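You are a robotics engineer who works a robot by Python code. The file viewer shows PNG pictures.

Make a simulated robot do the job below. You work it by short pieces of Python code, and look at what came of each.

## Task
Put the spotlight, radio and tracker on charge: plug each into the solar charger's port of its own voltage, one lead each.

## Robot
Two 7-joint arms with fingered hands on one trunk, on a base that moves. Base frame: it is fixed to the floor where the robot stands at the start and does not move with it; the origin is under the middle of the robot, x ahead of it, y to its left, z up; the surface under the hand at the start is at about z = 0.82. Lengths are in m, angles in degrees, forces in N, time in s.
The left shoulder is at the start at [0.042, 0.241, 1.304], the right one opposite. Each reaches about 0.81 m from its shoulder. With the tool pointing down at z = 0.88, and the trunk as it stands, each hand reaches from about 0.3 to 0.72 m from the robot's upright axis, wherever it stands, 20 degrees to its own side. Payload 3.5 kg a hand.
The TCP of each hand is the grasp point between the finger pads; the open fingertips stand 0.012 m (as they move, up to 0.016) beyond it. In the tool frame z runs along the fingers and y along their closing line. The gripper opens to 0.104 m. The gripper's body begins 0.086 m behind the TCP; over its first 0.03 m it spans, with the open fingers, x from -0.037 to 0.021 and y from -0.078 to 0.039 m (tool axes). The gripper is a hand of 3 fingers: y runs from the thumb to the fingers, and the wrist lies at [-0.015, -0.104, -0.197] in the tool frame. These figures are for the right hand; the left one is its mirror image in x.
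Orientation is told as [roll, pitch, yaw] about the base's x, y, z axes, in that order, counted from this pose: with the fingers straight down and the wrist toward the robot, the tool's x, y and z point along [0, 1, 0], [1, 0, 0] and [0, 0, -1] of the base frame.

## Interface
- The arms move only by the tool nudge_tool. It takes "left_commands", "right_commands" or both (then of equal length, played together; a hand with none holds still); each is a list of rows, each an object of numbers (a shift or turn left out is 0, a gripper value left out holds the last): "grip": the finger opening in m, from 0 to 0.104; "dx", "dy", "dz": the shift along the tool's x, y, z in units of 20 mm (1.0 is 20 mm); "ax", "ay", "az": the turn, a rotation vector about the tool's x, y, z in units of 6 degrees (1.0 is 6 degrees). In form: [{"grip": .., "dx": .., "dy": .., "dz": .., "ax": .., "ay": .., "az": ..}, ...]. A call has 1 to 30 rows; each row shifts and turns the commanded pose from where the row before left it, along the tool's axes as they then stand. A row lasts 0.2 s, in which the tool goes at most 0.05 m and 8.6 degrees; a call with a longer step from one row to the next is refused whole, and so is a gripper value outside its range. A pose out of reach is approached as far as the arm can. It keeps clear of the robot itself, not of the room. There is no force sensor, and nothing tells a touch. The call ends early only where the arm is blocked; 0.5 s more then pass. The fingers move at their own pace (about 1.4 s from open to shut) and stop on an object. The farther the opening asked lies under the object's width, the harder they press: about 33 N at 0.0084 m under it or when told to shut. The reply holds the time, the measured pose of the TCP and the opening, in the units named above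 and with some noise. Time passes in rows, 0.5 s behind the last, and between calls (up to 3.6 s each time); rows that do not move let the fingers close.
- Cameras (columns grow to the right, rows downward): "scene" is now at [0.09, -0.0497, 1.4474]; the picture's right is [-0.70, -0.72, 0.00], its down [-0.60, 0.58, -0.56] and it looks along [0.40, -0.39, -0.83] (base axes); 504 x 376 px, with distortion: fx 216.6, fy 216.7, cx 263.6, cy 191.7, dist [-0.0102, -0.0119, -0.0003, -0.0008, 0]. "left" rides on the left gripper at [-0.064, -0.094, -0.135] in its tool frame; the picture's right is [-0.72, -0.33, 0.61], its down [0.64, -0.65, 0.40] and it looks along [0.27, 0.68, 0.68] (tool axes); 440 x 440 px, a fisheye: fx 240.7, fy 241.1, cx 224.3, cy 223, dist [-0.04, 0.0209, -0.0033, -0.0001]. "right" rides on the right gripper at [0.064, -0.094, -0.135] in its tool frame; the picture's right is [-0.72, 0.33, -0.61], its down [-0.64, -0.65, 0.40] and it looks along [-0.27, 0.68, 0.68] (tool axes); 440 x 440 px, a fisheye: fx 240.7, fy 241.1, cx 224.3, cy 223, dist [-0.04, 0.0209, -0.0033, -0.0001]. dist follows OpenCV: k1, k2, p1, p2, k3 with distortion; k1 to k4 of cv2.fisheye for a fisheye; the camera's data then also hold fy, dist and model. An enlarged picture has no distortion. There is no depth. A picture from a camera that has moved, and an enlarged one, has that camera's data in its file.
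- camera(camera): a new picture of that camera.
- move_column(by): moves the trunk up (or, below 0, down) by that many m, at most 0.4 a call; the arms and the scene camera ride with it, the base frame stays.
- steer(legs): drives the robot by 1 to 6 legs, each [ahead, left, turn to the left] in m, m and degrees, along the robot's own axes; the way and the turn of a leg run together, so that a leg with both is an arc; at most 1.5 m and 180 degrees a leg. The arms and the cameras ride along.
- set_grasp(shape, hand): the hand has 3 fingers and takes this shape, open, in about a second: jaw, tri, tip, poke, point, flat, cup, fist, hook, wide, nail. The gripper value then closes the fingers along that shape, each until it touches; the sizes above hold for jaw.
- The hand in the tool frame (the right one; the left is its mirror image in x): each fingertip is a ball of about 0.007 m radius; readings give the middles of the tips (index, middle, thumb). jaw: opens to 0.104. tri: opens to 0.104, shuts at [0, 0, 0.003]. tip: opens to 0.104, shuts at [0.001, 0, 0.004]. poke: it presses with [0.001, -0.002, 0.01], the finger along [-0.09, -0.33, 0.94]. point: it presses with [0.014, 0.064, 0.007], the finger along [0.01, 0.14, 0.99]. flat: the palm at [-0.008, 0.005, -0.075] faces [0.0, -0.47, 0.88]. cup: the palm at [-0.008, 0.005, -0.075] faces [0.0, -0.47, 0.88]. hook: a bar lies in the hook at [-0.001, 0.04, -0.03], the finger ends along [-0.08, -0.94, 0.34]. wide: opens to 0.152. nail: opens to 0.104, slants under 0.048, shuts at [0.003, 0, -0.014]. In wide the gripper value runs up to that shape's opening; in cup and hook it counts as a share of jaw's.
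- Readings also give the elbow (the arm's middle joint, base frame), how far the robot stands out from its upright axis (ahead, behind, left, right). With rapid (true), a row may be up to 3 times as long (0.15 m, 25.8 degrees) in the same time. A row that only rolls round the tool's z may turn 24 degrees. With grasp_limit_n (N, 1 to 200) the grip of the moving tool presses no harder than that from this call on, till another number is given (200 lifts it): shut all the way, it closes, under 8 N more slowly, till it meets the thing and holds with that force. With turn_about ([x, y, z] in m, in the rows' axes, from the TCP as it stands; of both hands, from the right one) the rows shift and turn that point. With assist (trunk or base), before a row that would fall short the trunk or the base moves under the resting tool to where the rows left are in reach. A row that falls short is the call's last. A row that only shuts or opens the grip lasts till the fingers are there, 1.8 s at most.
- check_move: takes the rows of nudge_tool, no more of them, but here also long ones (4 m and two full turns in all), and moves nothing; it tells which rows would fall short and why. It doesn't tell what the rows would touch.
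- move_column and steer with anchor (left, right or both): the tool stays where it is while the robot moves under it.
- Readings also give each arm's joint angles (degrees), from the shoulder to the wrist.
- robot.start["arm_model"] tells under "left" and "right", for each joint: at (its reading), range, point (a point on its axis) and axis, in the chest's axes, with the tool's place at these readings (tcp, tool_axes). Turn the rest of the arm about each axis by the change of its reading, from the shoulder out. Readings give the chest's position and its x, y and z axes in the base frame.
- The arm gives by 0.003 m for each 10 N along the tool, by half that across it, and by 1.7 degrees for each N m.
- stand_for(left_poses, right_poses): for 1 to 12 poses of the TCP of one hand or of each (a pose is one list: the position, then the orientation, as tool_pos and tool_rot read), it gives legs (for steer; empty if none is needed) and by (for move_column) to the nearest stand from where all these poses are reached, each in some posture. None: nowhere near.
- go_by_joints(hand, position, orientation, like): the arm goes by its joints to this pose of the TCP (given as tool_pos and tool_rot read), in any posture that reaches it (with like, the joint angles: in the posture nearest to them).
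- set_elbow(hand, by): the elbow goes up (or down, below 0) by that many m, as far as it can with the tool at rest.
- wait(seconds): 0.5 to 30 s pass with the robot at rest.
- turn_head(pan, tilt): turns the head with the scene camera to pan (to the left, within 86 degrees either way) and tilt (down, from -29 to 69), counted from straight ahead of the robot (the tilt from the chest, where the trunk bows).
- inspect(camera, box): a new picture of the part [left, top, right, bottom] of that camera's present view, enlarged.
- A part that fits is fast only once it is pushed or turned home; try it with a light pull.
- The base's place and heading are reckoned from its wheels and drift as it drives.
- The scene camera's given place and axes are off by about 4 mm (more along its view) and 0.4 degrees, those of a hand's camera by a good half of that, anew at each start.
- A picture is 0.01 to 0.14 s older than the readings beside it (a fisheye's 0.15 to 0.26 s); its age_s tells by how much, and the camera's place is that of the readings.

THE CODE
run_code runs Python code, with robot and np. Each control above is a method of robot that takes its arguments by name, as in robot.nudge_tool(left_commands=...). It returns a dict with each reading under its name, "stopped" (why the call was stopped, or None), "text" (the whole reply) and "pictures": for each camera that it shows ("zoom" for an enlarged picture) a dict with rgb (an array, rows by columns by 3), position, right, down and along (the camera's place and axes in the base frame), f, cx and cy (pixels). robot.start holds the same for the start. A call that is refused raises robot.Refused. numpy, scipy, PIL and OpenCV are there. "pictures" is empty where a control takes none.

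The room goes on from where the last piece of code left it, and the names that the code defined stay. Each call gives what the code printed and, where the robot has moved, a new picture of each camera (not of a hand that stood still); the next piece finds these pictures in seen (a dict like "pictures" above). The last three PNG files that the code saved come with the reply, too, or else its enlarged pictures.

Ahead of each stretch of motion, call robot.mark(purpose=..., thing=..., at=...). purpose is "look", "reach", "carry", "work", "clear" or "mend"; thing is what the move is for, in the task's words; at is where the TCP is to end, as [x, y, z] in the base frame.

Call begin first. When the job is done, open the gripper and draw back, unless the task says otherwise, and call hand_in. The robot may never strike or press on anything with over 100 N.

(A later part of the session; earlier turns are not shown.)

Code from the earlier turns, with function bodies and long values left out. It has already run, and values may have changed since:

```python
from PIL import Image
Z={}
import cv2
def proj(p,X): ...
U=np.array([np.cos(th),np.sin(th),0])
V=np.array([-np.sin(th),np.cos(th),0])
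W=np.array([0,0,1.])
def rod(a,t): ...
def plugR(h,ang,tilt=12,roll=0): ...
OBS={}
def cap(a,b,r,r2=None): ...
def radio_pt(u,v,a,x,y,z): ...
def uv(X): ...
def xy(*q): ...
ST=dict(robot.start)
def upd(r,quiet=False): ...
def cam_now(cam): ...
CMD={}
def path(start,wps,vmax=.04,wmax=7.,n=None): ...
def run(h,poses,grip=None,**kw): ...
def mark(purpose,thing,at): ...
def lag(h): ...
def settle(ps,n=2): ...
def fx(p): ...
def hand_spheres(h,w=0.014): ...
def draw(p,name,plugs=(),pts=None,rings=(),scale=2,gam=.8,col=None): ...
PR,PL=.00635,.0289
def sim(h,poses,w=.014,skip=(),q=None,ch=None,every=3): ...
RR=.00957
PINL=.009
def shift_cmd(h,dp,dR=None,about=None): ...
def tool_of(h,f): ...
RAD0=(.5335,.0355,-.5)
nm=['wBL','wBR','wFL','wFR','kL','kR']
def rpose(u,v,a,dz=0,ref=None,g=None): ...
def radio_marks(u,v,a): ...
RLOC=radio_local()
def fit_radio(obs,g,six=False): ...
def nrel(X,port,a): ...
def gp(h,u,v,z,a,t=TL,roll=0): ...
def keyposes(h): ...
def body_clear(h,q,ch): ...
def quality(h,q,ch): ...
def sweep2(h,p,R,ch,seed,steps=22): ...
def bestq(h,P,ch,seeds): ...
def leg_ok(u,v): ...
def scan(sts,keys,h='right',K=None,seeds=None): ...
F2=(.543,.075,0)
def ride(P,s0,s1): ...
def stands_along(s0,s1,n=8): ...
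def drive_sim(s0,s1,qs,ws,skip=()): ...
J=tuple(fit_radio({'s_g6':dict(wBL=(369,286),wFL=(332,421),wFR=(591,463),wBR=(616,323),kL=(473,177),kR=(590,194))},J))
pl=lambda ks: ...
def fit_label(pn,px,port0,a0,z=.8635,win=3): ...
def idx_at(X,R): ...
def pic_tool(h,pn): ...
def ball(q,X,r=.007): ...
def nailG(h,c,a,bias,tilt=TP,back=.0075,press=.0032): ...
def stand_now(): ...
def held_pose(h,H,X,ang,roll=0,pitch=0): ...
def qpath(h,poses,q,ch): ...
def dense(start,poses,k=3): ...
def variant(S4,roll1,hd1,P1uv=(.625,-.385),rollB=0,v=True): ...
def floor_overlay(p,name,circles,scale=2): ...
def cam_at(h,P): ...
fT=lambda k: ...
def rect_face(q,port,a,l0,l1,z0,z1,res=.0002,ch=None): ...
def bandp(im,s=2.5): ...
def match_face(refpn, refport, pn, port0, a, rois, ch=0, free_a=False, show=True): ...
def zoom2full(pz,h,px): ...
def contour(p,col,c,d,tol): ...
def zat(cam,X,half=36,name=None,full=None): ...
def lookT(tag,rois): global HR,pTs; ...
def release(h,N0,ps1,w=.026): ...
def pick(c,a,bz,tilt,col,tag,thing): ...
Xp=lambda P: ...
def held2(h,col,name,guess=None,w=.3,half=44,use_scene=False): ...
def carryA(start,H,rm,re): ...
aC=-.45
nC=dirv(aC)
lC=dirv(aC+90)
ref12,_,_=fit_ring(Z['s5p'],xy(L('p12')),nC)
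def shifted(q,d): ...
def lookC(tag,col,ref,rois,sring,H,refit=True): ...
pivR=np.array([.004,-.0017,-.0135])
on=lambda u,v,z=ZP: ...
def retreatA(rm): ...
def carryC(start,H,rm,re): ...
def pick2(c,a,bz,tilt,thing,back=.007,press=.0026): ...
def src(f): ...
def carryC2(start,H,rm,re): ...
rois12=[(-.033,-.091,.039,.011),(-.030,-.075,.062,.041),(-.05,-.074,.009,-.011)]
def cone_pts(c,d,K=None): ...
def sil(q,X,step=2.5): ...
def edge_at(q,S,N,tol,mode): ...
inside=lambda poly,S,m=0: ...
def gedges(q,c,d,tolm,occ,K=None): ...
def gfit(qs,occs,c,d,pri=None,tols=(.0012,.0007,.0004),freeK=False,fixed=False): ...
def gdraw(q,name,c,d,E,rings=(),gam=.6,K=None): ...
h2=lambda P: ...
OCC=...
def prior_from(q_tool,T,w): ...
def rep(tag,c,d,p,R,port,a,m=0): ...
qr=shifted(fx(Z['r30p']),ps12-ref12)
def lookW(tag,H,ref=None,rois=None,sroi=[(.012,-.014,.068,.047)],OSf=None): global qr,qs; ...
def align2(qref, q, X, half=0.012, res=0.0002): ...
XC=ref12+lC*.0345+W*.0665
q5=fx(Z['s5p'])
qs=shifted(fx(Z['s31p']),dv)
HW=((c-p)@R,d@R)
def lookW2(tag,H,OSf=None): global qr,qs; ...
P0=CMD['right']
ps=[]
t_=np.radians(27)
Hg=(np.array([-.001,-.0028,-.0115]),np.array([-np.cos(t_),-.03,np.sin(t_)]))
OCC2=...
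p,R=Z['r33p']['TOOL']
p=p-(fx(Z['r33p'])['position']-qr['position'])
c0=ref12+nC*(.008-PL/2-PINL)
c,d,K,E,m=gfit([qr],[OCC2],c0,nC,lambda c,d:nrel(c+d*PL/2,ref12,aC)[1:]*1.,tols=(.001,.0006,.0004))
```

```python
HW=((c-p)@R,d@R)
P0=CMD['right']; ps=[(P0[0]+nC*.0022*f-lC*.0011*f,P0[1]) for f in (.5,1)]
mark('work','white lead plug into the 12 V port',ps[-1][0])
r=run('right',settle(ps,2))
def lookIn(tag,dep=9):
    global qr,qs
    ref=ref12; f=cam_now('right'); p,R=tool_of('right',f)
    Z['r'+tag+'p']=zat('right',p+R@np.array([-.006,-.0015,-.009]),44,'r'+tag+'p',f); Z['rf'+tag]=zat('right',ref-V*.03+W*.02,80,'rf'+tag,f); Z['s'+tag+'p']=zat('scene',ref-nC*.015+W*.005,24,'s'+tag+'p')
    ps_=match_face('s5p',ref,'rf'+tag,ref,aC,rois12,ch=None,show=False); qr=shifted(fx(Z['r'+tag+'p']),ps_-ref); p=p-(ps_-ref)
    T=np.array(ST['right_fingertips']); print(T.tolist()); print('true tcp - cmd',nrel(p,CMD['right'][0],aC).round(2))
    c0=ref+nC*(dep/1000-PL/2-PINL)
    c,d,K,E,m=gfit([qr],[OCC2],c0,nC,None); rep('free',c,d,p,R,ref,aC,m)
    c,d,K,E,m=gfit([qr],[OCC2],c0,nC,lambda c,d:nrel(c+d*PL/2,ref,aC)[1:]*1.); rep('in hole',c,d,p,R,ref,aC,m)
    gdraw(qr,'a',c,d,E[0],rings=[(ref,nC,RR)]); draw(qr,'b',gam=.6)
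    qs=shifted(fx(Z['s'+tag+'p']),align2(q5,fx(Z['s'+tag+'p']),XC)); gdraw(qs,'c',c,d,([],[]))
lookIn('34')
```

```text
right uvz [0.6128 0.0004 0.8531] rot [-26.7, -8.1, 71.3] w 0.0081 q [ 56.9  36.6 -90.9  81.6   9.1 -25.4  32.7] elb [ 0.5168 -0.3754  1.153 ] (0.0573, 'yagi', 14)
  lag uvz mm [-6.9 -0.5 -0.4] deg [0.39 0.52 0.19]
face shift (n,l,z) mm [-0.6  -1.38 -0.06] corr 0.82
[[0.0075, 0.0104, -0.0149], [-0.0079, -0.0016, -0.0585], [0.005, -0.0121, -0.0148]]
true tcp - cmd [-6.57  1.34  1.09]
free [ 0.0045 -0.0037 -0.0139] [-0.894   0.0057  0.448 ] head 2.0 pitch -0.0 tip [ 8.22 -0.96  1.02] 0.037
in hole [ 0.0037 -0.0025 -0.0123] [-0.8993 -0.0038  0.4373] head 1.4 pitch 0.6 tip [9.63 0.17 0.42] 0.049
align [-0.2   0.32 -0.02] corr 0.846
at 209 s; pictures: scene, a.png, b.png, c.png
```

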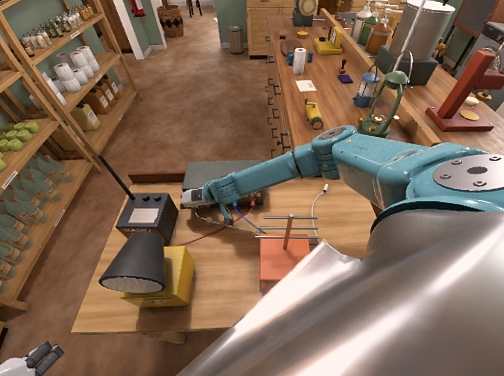

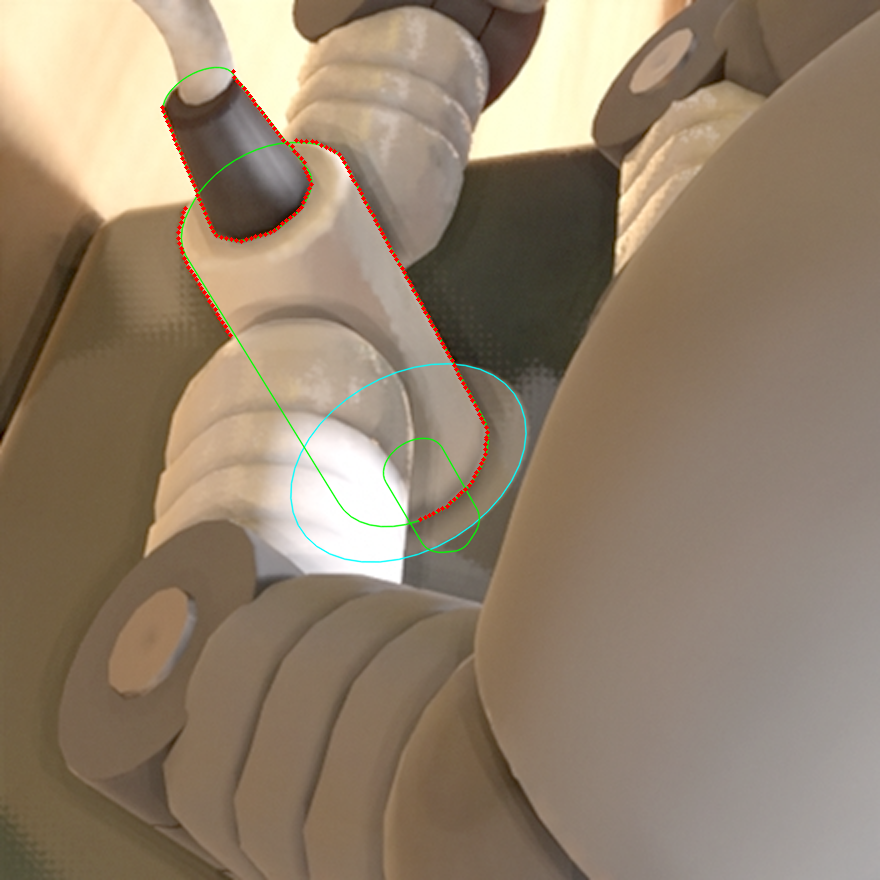

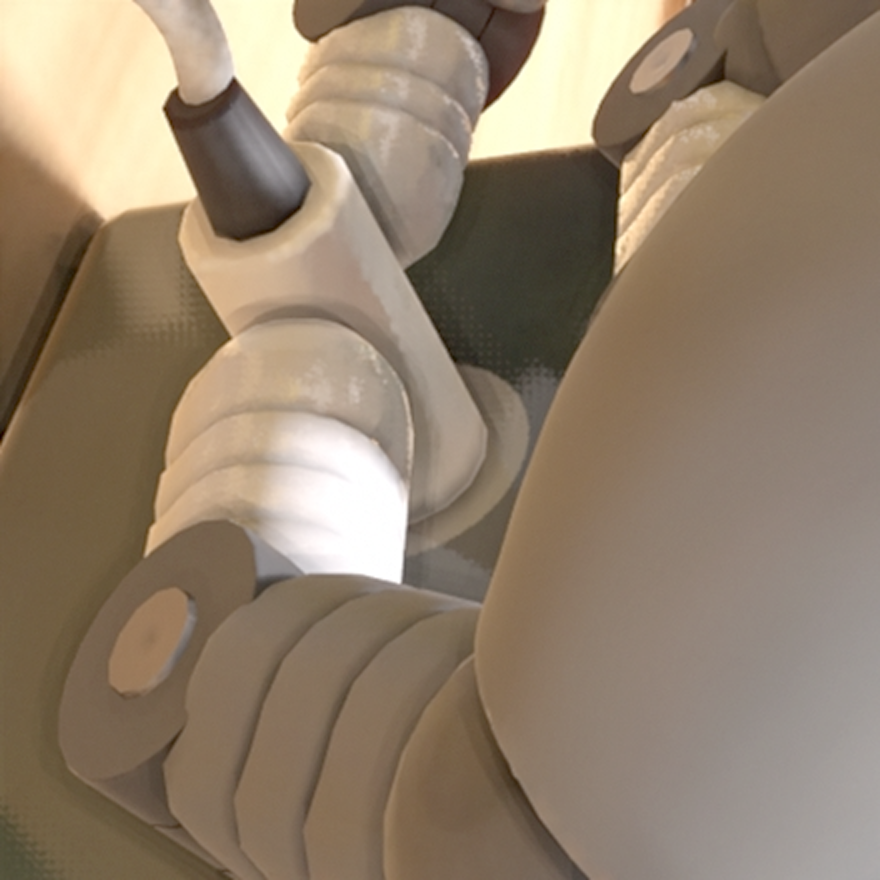

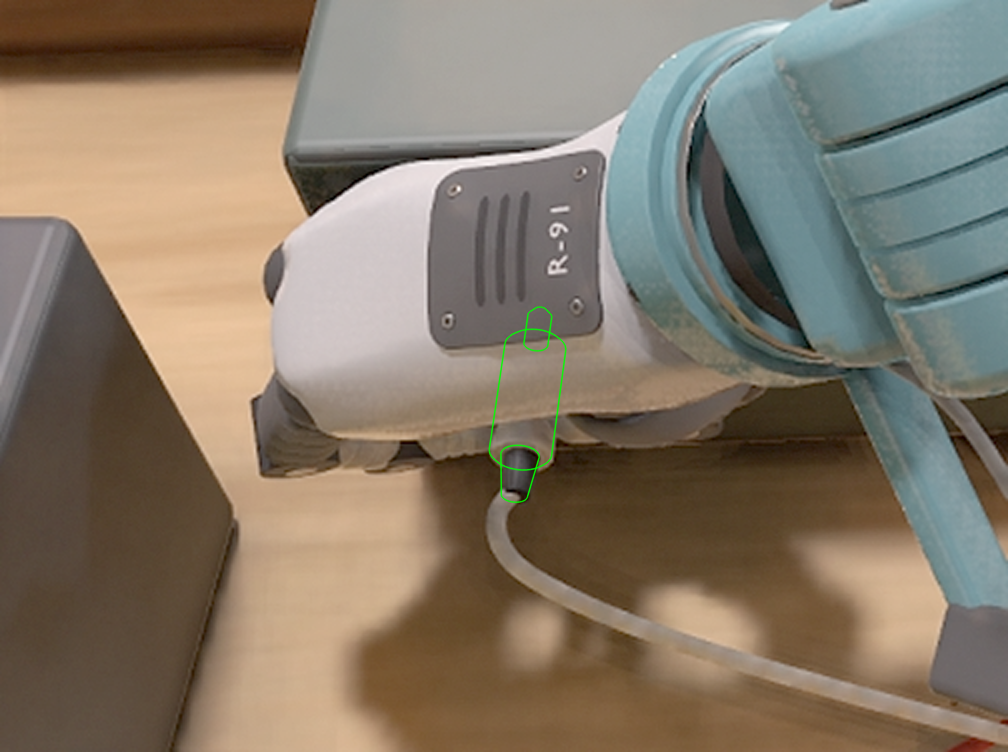

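```python
PH=CMD['right']; ps=[(PH[0]-nC*s+lC*.0003,PH[1]) for s in (.003,.007,.0105,.0135)]
mark('work','light pull on the white plug in the 12 V port',ps[-1][0])
r=run('right',settle(ps,2))
OCC2_=OCC2; OCC2=OCC
lookIn('35'); OCC2=OCC2_
```

```text
right uvz [ 0.6097 -0.      0.8534] rot [-27.4, -7.7, 70.8] w 0.0069 q [ 55.7  36.9 -89.7  83.3   7.2 -27.7  33.2] elb [ 0.5133 -0.38    1.1496] (0.0552, 'yagi', 14)
  lag uvz mm [ 3.5 -1.4 -0.1] deg [ 0.   -0.18 -0.41]
face shift (n,l,z) mm [-0.65 -0.32 -1.39] corr 0.82
[[0.0075, 0.0095, -0.0144], [-0.0079, -0.0016, -0.0585], [0.0014, -0.0121, -0.0151]]
true tcp - cmd [ 3.95 -0.98  1.03]
free [-0.0001  0.0015 -0.0077] [-0.9229 -0.11    0.3689] head -5.7 pitch 4.5 tip [11.76 -0.28  0.09] 0.086
in hole [ 0.0005  0.0004 -0.0091] [-0.9152 -0.0796  0.3951] head -3.8 pitch 3.2 tip [10.69 -0.68  0.35] 0.078
align [-0.45  0.08 -0.34] corr 0.993
at 211 s; pictures: scene, right, a.png, b.png, c.png
```

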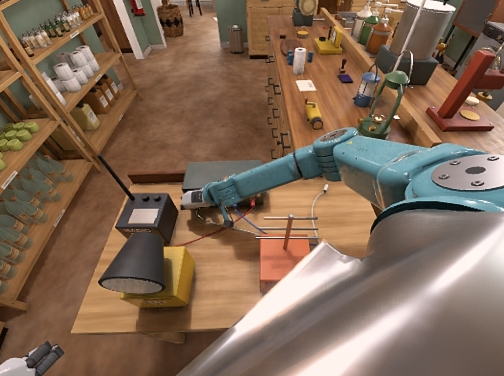

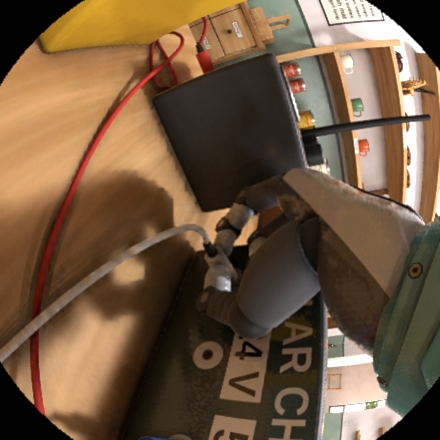

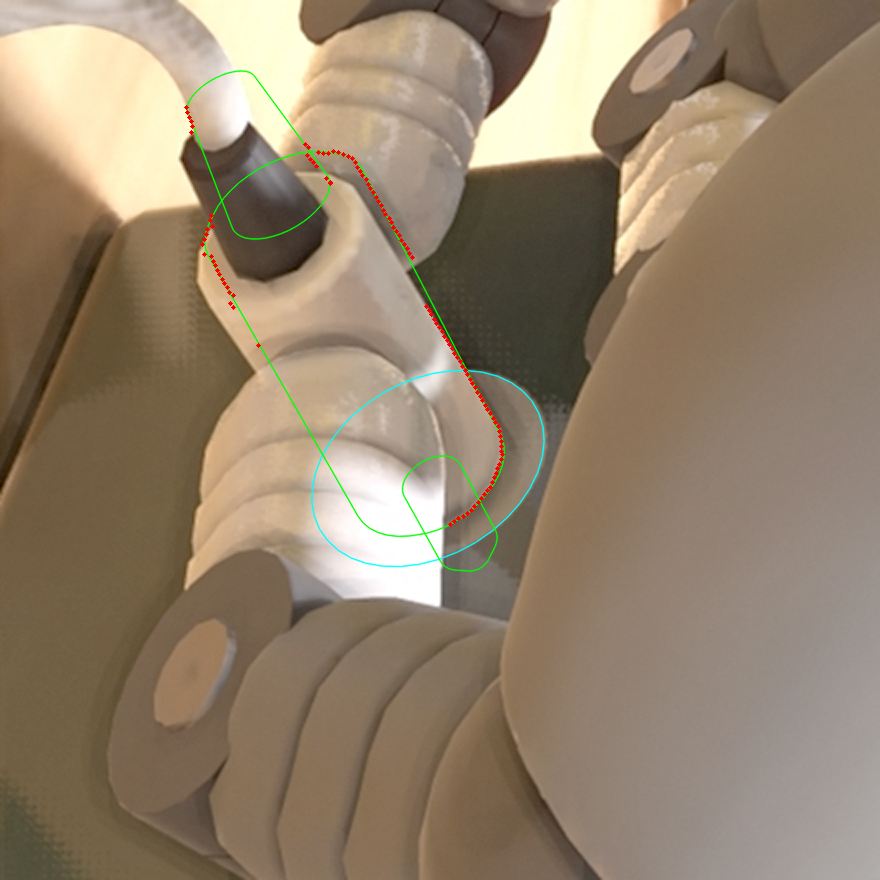

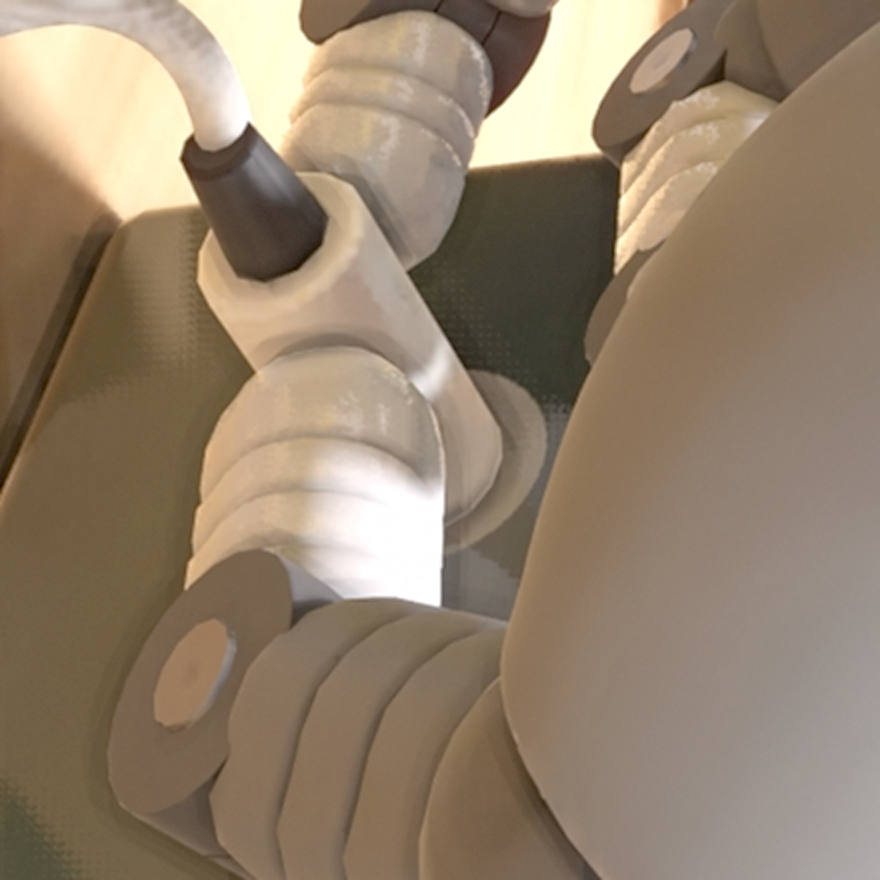

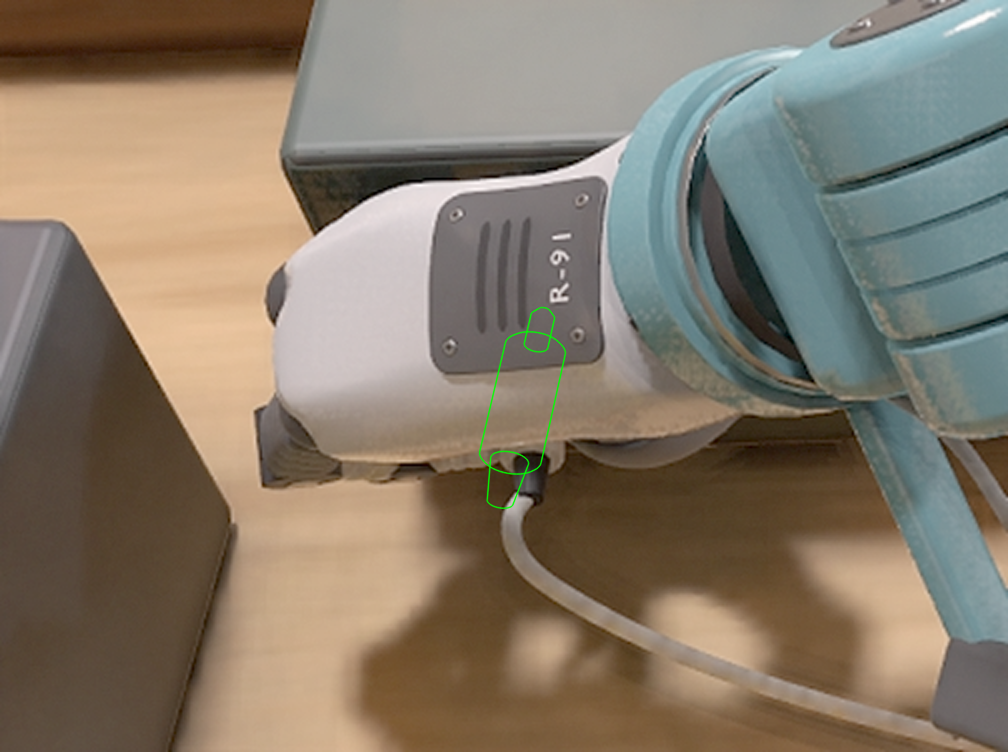

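```python
print(J,F2,RAD0,nm,RLOC)
Z['sR6']=zat('scene',radio_pt(*J,0,0,.93),26,'sR6'); qq=fx(Z['sR6']); dv=align2(q5,fx(Z['s35p']),XC)
draw(qq,'a',pts=radio_marks(*J),gam=.7); print((proj(qq,radio_marks(*J))+.5)*2-.5)
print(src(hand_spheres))
```

```text
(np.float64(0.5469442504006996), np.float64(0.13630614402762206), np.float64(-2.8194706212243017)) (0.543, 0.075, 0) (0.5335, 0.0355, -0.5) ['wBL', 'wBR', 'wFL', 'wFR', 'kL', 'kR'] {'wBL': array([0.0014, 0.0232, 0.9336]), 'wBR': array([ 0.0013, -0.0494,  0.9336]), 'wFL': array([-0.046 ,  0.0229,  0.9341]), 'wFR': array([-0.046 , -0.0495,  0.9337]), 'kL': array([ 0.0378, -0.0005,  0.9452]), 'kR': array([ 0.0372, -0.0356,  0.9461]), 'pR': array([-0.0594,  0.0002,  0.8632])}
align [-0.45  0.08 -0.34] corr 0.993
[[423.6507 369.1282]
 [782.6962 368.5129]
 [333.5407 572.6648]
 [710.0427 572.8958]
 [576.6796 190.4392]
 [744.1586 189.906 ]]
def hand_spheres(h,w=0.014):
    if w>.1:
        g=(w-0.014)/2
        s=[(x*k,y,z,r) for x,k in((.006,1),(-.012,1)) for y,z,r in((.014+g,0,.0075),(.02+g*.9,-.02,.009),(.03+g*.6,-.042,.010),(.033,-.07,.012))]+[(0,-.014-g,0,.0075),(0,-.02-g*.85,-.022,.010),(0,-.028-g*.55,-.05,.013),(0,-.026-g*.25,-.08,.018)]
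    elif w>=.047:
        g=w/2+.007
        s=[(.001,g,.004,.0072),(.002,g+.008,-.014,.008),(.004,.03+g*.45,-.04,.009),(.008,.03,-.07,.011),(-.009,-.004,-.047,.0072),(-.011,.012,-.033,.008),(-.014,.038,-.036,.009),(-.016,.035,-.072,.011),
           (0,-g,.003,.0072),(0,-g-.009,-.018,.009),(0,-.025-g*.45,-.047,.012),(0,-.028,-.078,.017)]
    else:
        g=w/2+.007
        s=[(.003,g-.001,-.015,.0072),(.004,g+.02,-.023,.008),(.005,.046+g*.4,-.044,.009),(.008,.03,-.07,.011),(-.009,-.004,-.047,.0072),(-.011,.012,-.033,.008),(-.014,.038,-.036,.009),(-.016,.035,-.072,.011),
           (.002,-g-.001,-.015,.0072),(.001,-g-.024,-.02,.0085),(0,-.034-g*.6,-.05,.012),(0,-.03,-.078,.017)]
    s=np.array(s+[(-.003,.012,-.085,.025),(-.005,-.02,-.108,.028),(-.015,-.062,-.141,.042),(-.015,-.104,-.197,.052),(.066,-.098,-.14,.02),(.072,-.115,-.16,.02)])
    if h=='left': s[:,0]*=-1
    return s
at 211 s; pictures: a.png
```

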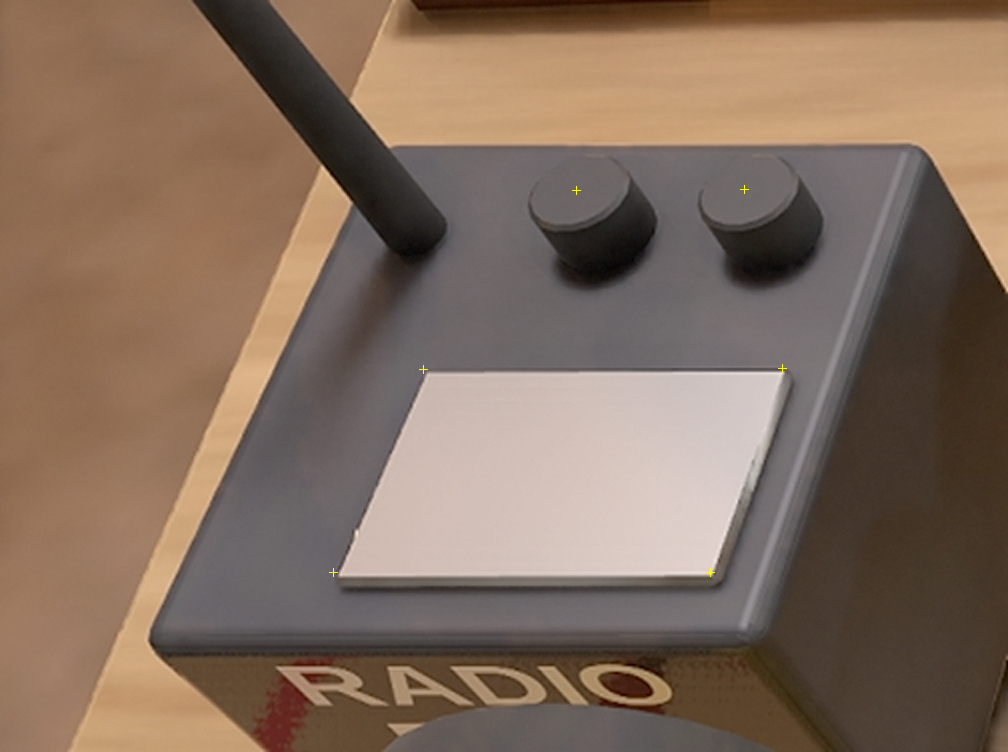

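```python
OBS['pl12']=cap(tuple(uv(ref12)),tuple(uv(ref12-nC*.039)),.0065)
P0=CMD['right']; N0=(P0[0]+nC*.005+lC*.0008,P0[1])
GJ=(radio_pt(*J,-.006,0,.918),plugR('right',J[2],0)); F2=(.542,.073,-.5)
top=(GJ[0]+W*.052,GJ[1])
ps1=path(N0,[(N0[0]+W*.04-nC*.008,plugR('right',-.5,23,7)),(xy(.562,.03,.958),plugR('right',-1.5,9,4)),top],vmax=.035)
ps1=[(N0[0]+W*.007-nC*.001,N0[1]),(N0[0]+W*.02-nC*.003,N0[1])]+[p_ for i,p_ in enumerate(ps1) if i>3 or p_[0][2]>N0[0][2]+.028]
q_=sim('right',dense(N0,ps1),w=.024,skip=('table','pl12'),every=3)
dn=path(top,[GJ],vmax=.02); q_=sim('right',dense(top,dn),w=.152,skip=('radio',),q=q_,every=3)
GF=rpose(*F2,ref=J,g=GJ); sl=path(GJ,[GF],vmax=.02); q_=sim('right',dense(GJ,sl),w=.12,skip=('radio','aerial','knobs'),q=q_,every=3)
```

```text
0 [0.611 0.002 0.856] [ 57.  37. -90.  83.   8. -27.  33.] e 0.0 elb [ 0.52 -0.38  1.15] (0.0004, 'charger', 6) (0.0571, 'yagi', 14)
3 [0.61  0.002 0.865] [ 58.  38. -91.  85.   9. -29.  32.] e 0.0 elb [ 0.52 -0.38  1.16] (0.0017, 'charger', 6) (0.0617, 'yagi', 15)
6 [0.606 0.002 0.88 ] [ 60.  39. -92.  88.  14. -30.  31.] e 0.0 elb [ 0.53 -0.38  1.17] (0.0034, 'charger', 6) (0.0711, 'yagi', 15)
9 [0.599 0.004 0.903] [ 66.  40. -95.  92.  24. -32.  29.] e 0.0 elb [ 0.54 -0.38  1.19] (0.0112, 'charger', 5) (0.0829, 'yagi', 3)
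12 [0.585 0.01  0.929] [ 72.  40. -97.  94.  36. -34.  26.] e 0.0 elb [ 0.55 -0.37  1.21] (0.0272, 'radio', 1) (0.0926, 'yagi', 3)
15 [0.569 0.024 0.95 ] [ 76.  38. -98.  95.  47. -35.  23.] e 0.0 elb [ 0.55 -0.36  1.23] (0.0373, 'radio', 1) (0.1048, 'yagi', 3)
18 [0.556 0.046 0.962] [ 79.  34. -99.  91.  58. -36.  19.] e 0.0 elb [ 0.55 -0.34  1.24] (0.0401, 'radio', 0) (0.1166, 'yagi', 4)
21 [0.547 0.075 0.967] [ 81.  28. -99.  84.  65. -37.  16.] e 0.0 elb [ 0.54 -0.3   1.24] (0.0403, 'knobs', 0) (0.1175, 'yagi', 16)
24 [0.543 0.106 0.969] [ 81.  22. -98.  75.  73. -38.  10.] e 0.0 elb [ 0.53 -0.27  1.24] (0.0288, 'aerial', 6) (0.1151, 'yagi', 15)
27 [0.541 0.13  0.97 ] [ 80.  16. -96.  66.  79. -39.   4.] e 0.0 elb [ 0.52 -0.25  1.24] (0.0136, 'aerial', 7) (0.1103, 'yagi', 15)
29 [0.541 0.137 0.97 ] [ 80.  15. -95.  63.  81. -40.   2.] e 0.0 elb [ 0.52 -0.24  1.24] (0.0115, 'aerial', 7) (0.1086, 'yagi', 15)
rows 30 worst hand (0.0004, 'charger', 6, 0) arm (0.0571, 'yagi', 14, 0) err 0.0 margin 38
0 [0.541 0.137 0.968] [ 80.  14. -95.  63.  81. -39.   2.] e 0.0 elb [ 0.52 -0.24  1.24] (0.0148, 'aerial', 7) (0.1079, 'yagi', 15)
3 [0.541 0.137 0.961] [ 79.  14. -96.  62.  81. -39.   1.] e 0.0 elb [ 0.51 -0.24  1.23] (0.0148, 'aerial', 7) (0.1044, 'yagi', 14)
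6 [0.541 0.137 0.946] [ 78.  13. -96.  60.  81. -37.  -0.] e 0.0 elb [ 0.51 -0.23  1.22] (0.0148, 'aerial', 7) (0.0972, 'yagi', 14)
9 [0.541 0.137 0.932] [ 76.  12. -96.  58.  81. -36.  -2.] e 0.0 elb [ 0.5  -0.23  1.21] (0.0148, 'aerial', 7) (0.0897, 'yagi', 14)
12 [0.541 0.137 0.921] [ 75.  12. -96.  56.  82. -35.  -3.] e 0.0 elb [ 0.5  -0.23  1.21] (0.0148, 'aerial', 7) (0.0837, 'yagi', 14)
14 [0.541 0.137 0.918] [ 75.  11. -96.  55.  82. -35.  -4.] e 0.0 elb [ 0.5  -0.23  1.21] (0.0148, 'aerial', 7) (0.082, 'yagi', 14)
rows 15 worst hand (0.0148, 'aerial', 7, 0) arm (0.082, 'yagi', 14, 14) err 0.0 margin 34
0 [0.541 0.135 0.918] [ 75.  12. -96.  56.  82. -35.  -3.] e 0.0 elb [ 0.5  -0.23  1.21] (0.0393, 'lamp', 16) (0.0826, 'yagi', 14)
3 [0.54  0.125 0.918] [ 75.  14. -97.  60.  80. -35.  -1.] e 0.0 elb [ 0.51 -0.24  1.21] (0.0403, 'lamp', 16) (0.0858, 'yagi', 14)
6 [0.539 0.108 0.918] [ 75.  18. -97.  65.  78. -34.   1.] e 0.0 elb [ 0.52 -0.26  1.21] (0.0443, 'lamp', 16) (0.0911, 'yagi', 14)
9 [0.537 0.09  0.918] [ 75.  22. -98.  71.  76. -34.   3.] e 0.0 elb [ 0.53 -0.28  1.21] (0.051, 'lamp', 16) (0.0948, 'yagi', 15)
12 [0.536 0.077 0.918] [ 75.  24. -99.  74.  75. -34.   5.] e 0.0 elb [ 0.53 -0.29  1.21] (0.0568, 'pl12', 8) (0.0972, 'yagi', 15)
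14 [0.536 0.073 0.918] [ 75.  25. -99.  75.  74. -33.   5.] e 0.0 elb [ 0.53 -0.29  1.21] (0.0564, 'pl12', 8) (0.0979, 'yagi', 15)
rows 15 worst hand (0.0393, 'lamp', 16, 0) arm (0.0826, 'yagi', 14, 0) err 0.0 margin 35
at 211 s; pictures: none, as the robot has not moved
```

```python
ps1[0]=(N0[0]+W*.007-nC*.002,N0[1]); ps1[1]=(N0[0]+W*.02-nC*.005,N0[1]); print([uv(p_[0]).round(3).tolist() for p_ in ps1[:5]])
mark('clear','white lead plug in the 12 V port',ps1[2][0])
r=release('right',N0,ps1[:3],w=.025)
mark('reach','radio',top[0])
r=run('right',ps1[3:])
Z['s36']=zat('scene',ref12-nC*.015+W*.005,24,'s36'); qs=fx(Z['s36']); gdraw(qs,'a',ref12+nC*(.0095-PL/2-PINL),nC,([],[]))
```

```text
[[0.609, 0.002, 0.861], [0.606, 0.002, 0.874], [0.603, 0.002, 0.894], [0.59, 0.007, 0.921], [0.574, 0.017, 0.945]]
right uvz [0.6019 0.0019 0.893 ] rot [-22.9, -6.8, 69.4] w 0.0249 q [ 63.5  39.5 -93.2  90.2  21.1 -31.7  29.4] elb [ 0.5324 -0.3798  1.1792] (0.0798, 'yagi', 3)
  lag uvz mm [-1.2 -0.2 -0.9] deg [-0.19  0.03  0.06]
right uvz [0.5397 0.1355 0.9705] rot [0.1, -0.1, 67.1] w 0.0249 q [ 79.6  14.6 -94.   63.2  80.  -40.4   2.1] elb [ 0.5144 -0.2393  1.2322] (0.1052, 'yagi', 15)
  lag uvz mm [-1.3 -1.1  0.5] deg [0.1  0.1  0.07]
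at 215 s; pictures: scene, right, a.png
```

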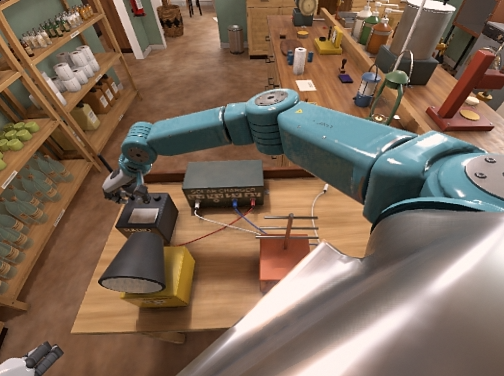

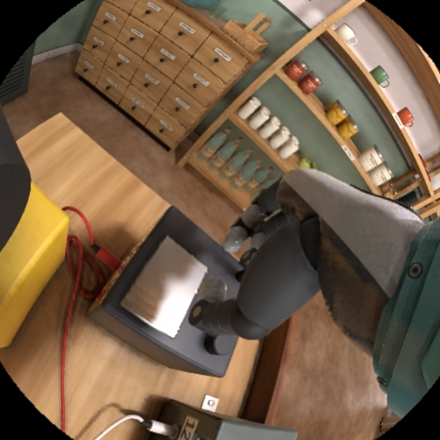

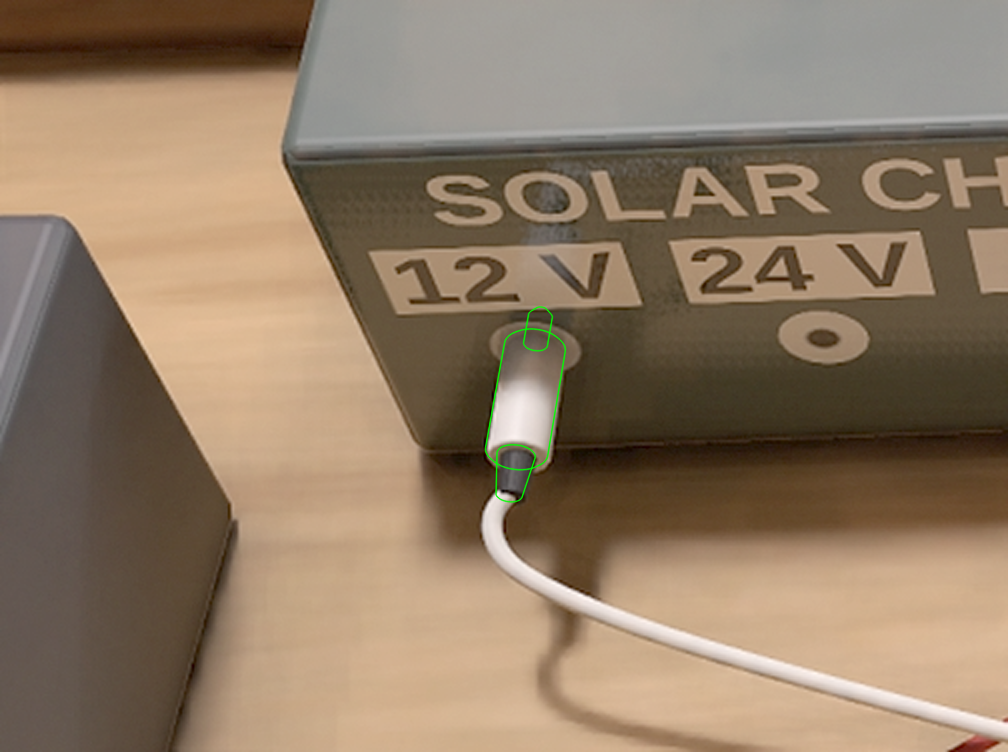

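```python
f=cam_now('right'); Z['r36a']=zat('right',xy(.45,.11,.85),75,'r36a',f); draw(fx(Z['r36a']),'a',gam=.7,pts=np.array([xy(.425,.117,.932),xy(.425,.117,.821),xy(.425,-.009,.821),radio_pt(*J,-.06,0,.8632),radio_pt(*J,-.099,0,.8632),radio_pt(*F2,-.099,0,.8632)]))
f=cam_now('left'); Image.fromarray(cv2.resize(f['rgb'],None,fx=2,fy=2,interpolation=cv2.INTER_CUBIC)).save('b.png')
```

```text
at 215 s; pictures: a.png, b.png
```

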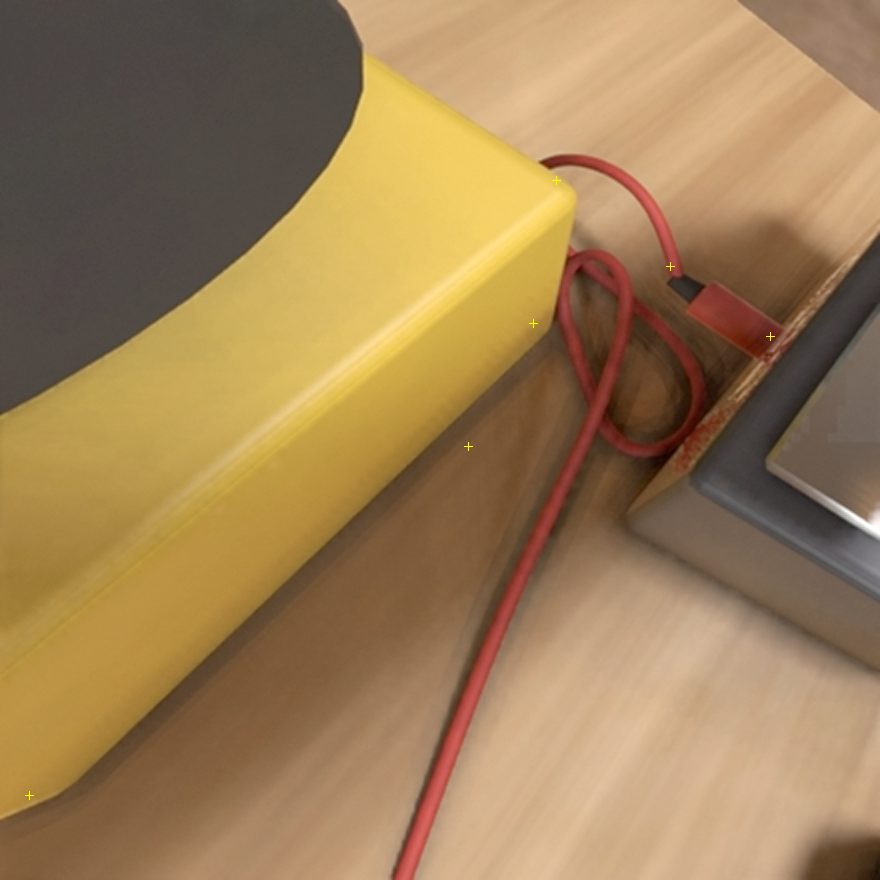

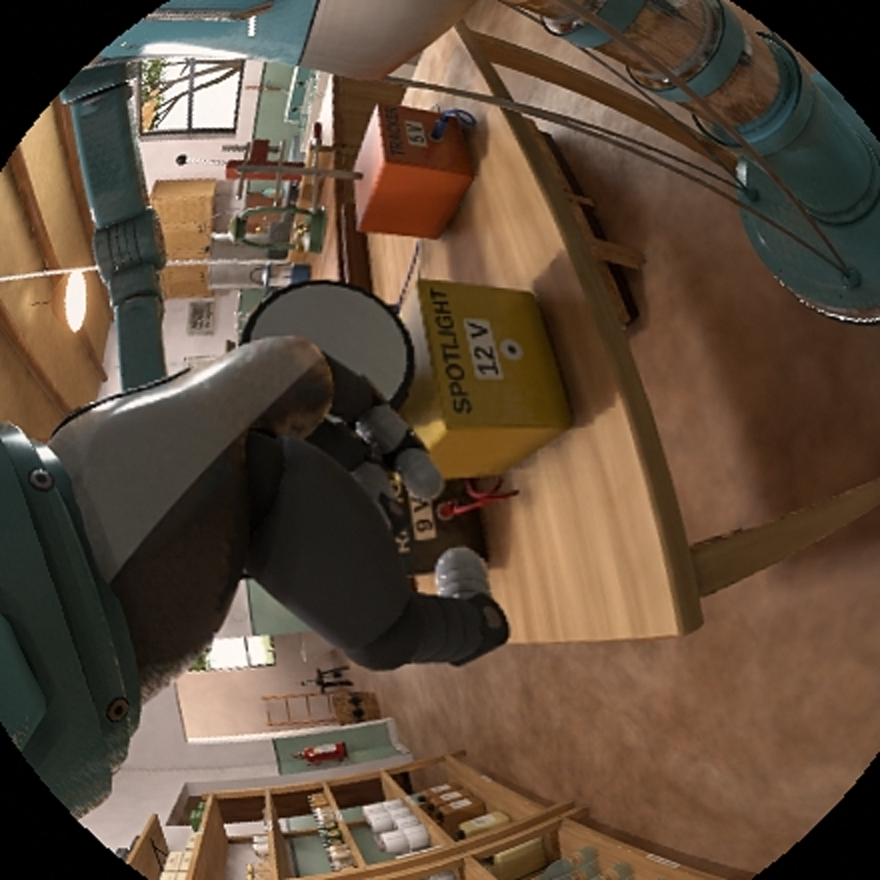

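```python
mark('reach','radio',GJ[0])
r=upd(robot.set_grasp(shape='wide',hand='right')); print(ST['right_gripper_width'],ST['right_fingertips'],r['stopped'])
r=run('right',path(CMD['right'],[GJ],vmax=.02)); 
if not r['stopped']:
    r=upd(robot.nudge_tool(right_commands=[dict(grip=.10),dict(grip=.10)],grasp_limit_n=30)); print(ST['right_gripper_width'],ST['right_fingertips']); lag('right')
Z['sR7']=zat('scene',radio_pt(*J,0,-.03,.91),34,'sR7'); draw(fx(Z['sR7']),'a',pts=radio_marks(*J),gam=.7)
```

```text
0.1498 [[0.0059, 0.0816, -0.0132], [-0.0108, 0.0811, -0.0111], [-0.0015, -0.0823, -0.0131]] None
right uvz [0.5394 0.1364 0.9179] rot [0.0, -0.1, 67.2] w 0.1522 q [ 73.6  11.4 -93.4  55.4  80.1 -36.2  -3.9] elb [ 0.4969 -0.2296  1.2008] (0.0773, 'yagi', 14)
  lag uvz mm [-1.5 -0.2 -0.1] deg [ 0.1  -0.    0.17]
0.1161 [[0.0066, 0.0619, 0.0], [-0.0107, 0.0616, 0.0008], [0.0001, -0.0687, -0.0025]]
  lag uvz mm [-1.5  1.9  1.8] deg [ 0.2  -0.11  0.17]
at 219 s; pictures: scene, right, a.png
```

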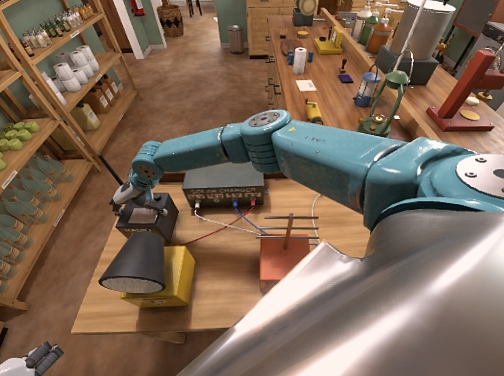

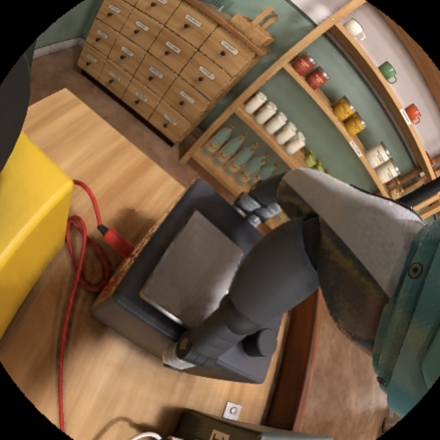

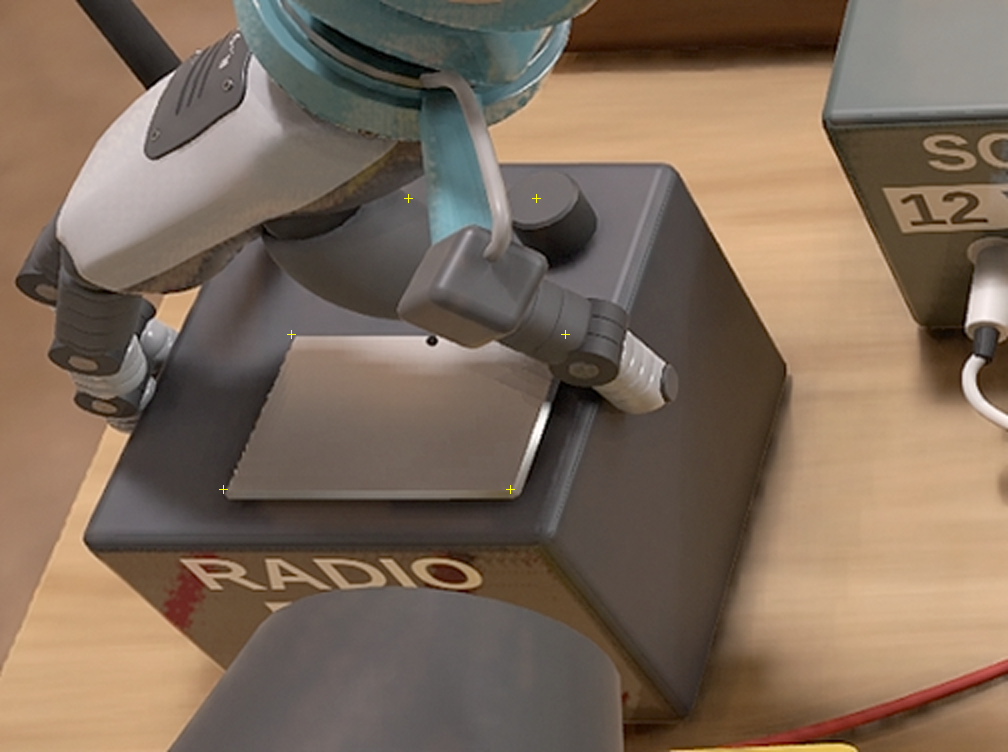

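```python
GF=rpose(F2[0]+.002,F2[1]-.003,F2[2],ref=J,g=GJ); sl=path(CMD['right'],[GF],vmax=.008); print(len(sl))
mark('carry','radio back to its place',GF[0])
r=run('right',settle(sl,2)); print(ST['right_gripper_width'],ST['right_fingertips'])
Z['sR8']=zat('scene',radio_pt(*F2,0,-.01,.90),34,'sR8'); draw(fx(Z['sR8']),'a',pts=np.vstack([radio_marks(*F2),radio_pt(*F2,.06,-.06,.821),radio_pt(*F2,-.06,-.06,.821)]),gam=.7)
f=cam_now('right'); Z['r37a']=zat('right',xy(.46,.07,.86),90,'r37a',f); draw(fx(Z['r37a']),'b',gam=.7)
```

```text
10
right uvz [0.5359 0.0756 0.9239] rot [0.2, -0.7, 69.4] w 0.1146 q [ 74.6  25.5 -96.3  75.7  74.3 -34.4   3.7] elb [ 0.5316 -0.2967  1.2133] (0.0955, 'yagi', 15)
  lag uvz mm [-2.1  5.5  5.9] deg [0.7  0.19 0.05]
0.1146 [[0.0067, 0.0666, -0.002], [-0.0112, 0.0667, 0.0016], [0.0018, -0.0635, -0.0012]]
at 221 s; pictures: scene, right, a.png, b.png
```

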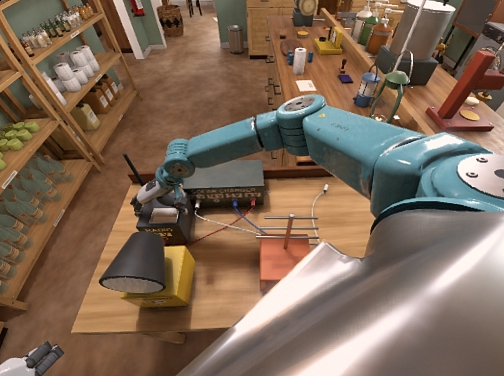

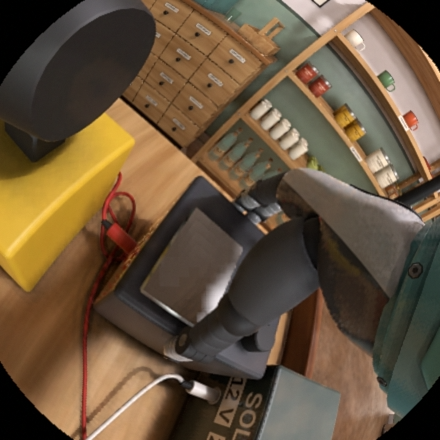

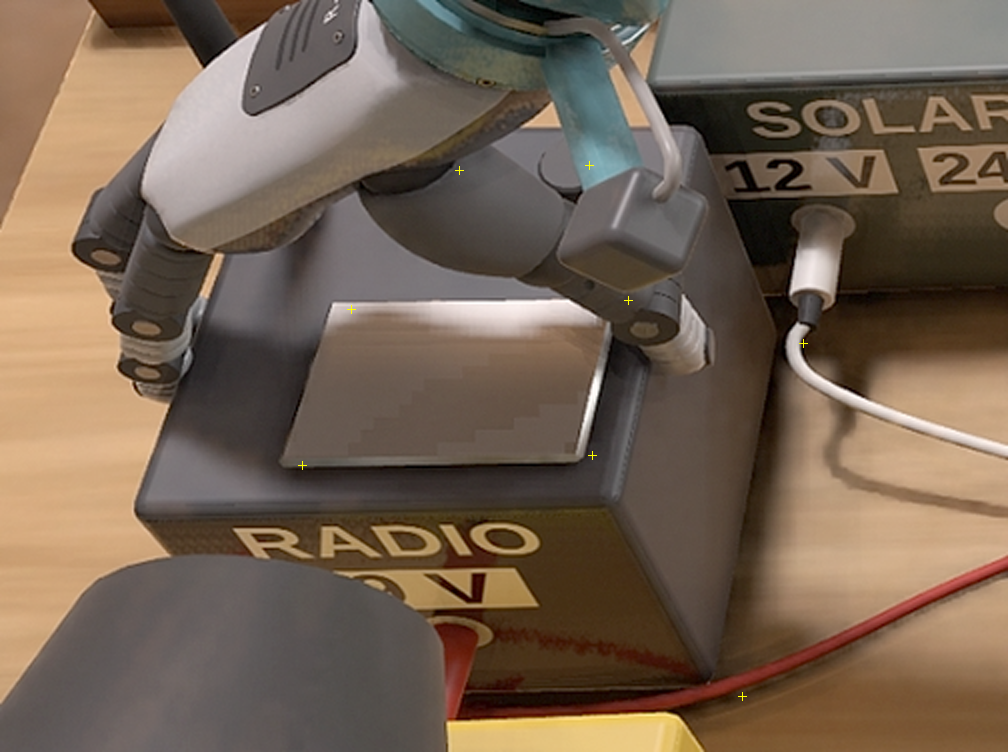

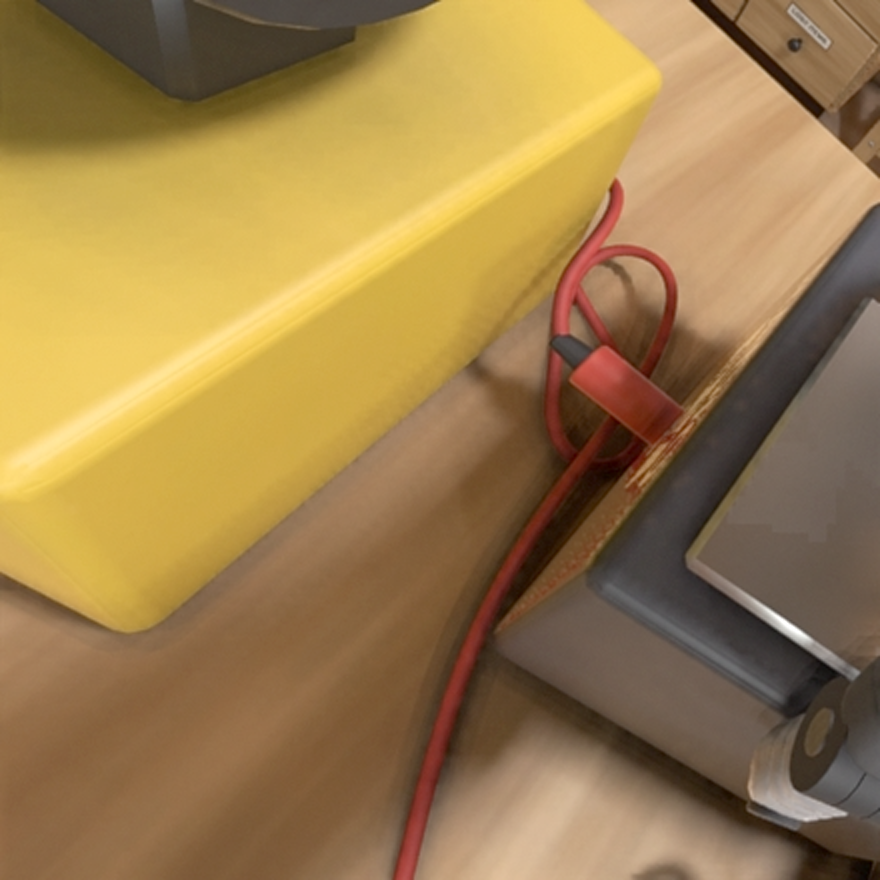

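```python
RLOC['bFR']=np.array([-.059,-.059,.8225]); RLOC['bBR']=np.array([.059,-.059,.8225])
print((proj(fx(Z['sR7']),np.array([radio_pt(*J,*RLOC[k]) for k in('bFR','bBR')]))+.5)*2-.5)
x=fit_radio({'sR8':{'wBL':(331,302),'wFL':(280,461),'wFR':(578,456),'bFR':(712,681),'bBR':(778,333)}},F2,six=True)
x=fit_radio({'sR7':{'wBL':(296,336),'wFL':(227,492),'wFR':(514,492),'bFR':(684,720),'bBR':(790,372)}},J,six=True)
```

```text
[[683.0167 724.7746]
 [781.5666 377.9443]]
radio [ 0.545   0.08   -0.812   0.0036  1.7274 -1.5655] rms px 0.67
radio [ 0.5498  0.1355 -3.5579 -0.0012 -0.2187 -1.159 ] rms px 0.89
at 221 s; pictures: none, as the robot has not moved
```

```python
P0=CMD['right']; ps=[(P0[0]-V*.0085*f-U*.001*f,P0[1]) for f in (.4,.8,1,1)]
P1=ps[-1]; ps+=[(P1[0]+V*.012*f+W*.003*f,P1[1]) for f in (.4,.8,1)]
mark('carry','radio back to its place',ps[-1][0])
r=run('right',settle(ps,1)); print(ST['right_gripper_width'],ST['right_fingertips'])
Z['sR9']=zat('scene',radio_pt(*F2,0,-.01,.90),34,'sR9'); draw(fx(Z['sR9']),'a',pts=np.vstack([radio_marks(*F2),radio_pt(*F2,*RLOC['bFR']),radio_pt(*F2,*RLOC['bBR'])]),gam=.7)
f=cam_now('right'); Z['r38a']=zat('right',xy(.59,.01,.86),60,'r38a',f); draw(fx(Z['r38a']),'b',gam=.7)
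```

```text
right uvz [0.5348 0.0755 0.9226] rot [0.2, 0.5, 69.4] w 0.1144 q [ 75.8  24.8 -97.9  75.1  75.5 -34.9   3.9] elb [ 0.5317 -0.2902  1.2168] (0.0971, 'yagi', 15)
  lag uvz mm [-2.2  1.9  1.6] deg [-0.5   0.2   0.05]
0.1144 [[0.0069, 0.0661, -0.0015], [-0.0107, 0.0647, 0.0012], [0.0013, -0.0651, -0.0006]]
at 223 s; pictures: scene, a.png, b.png
```

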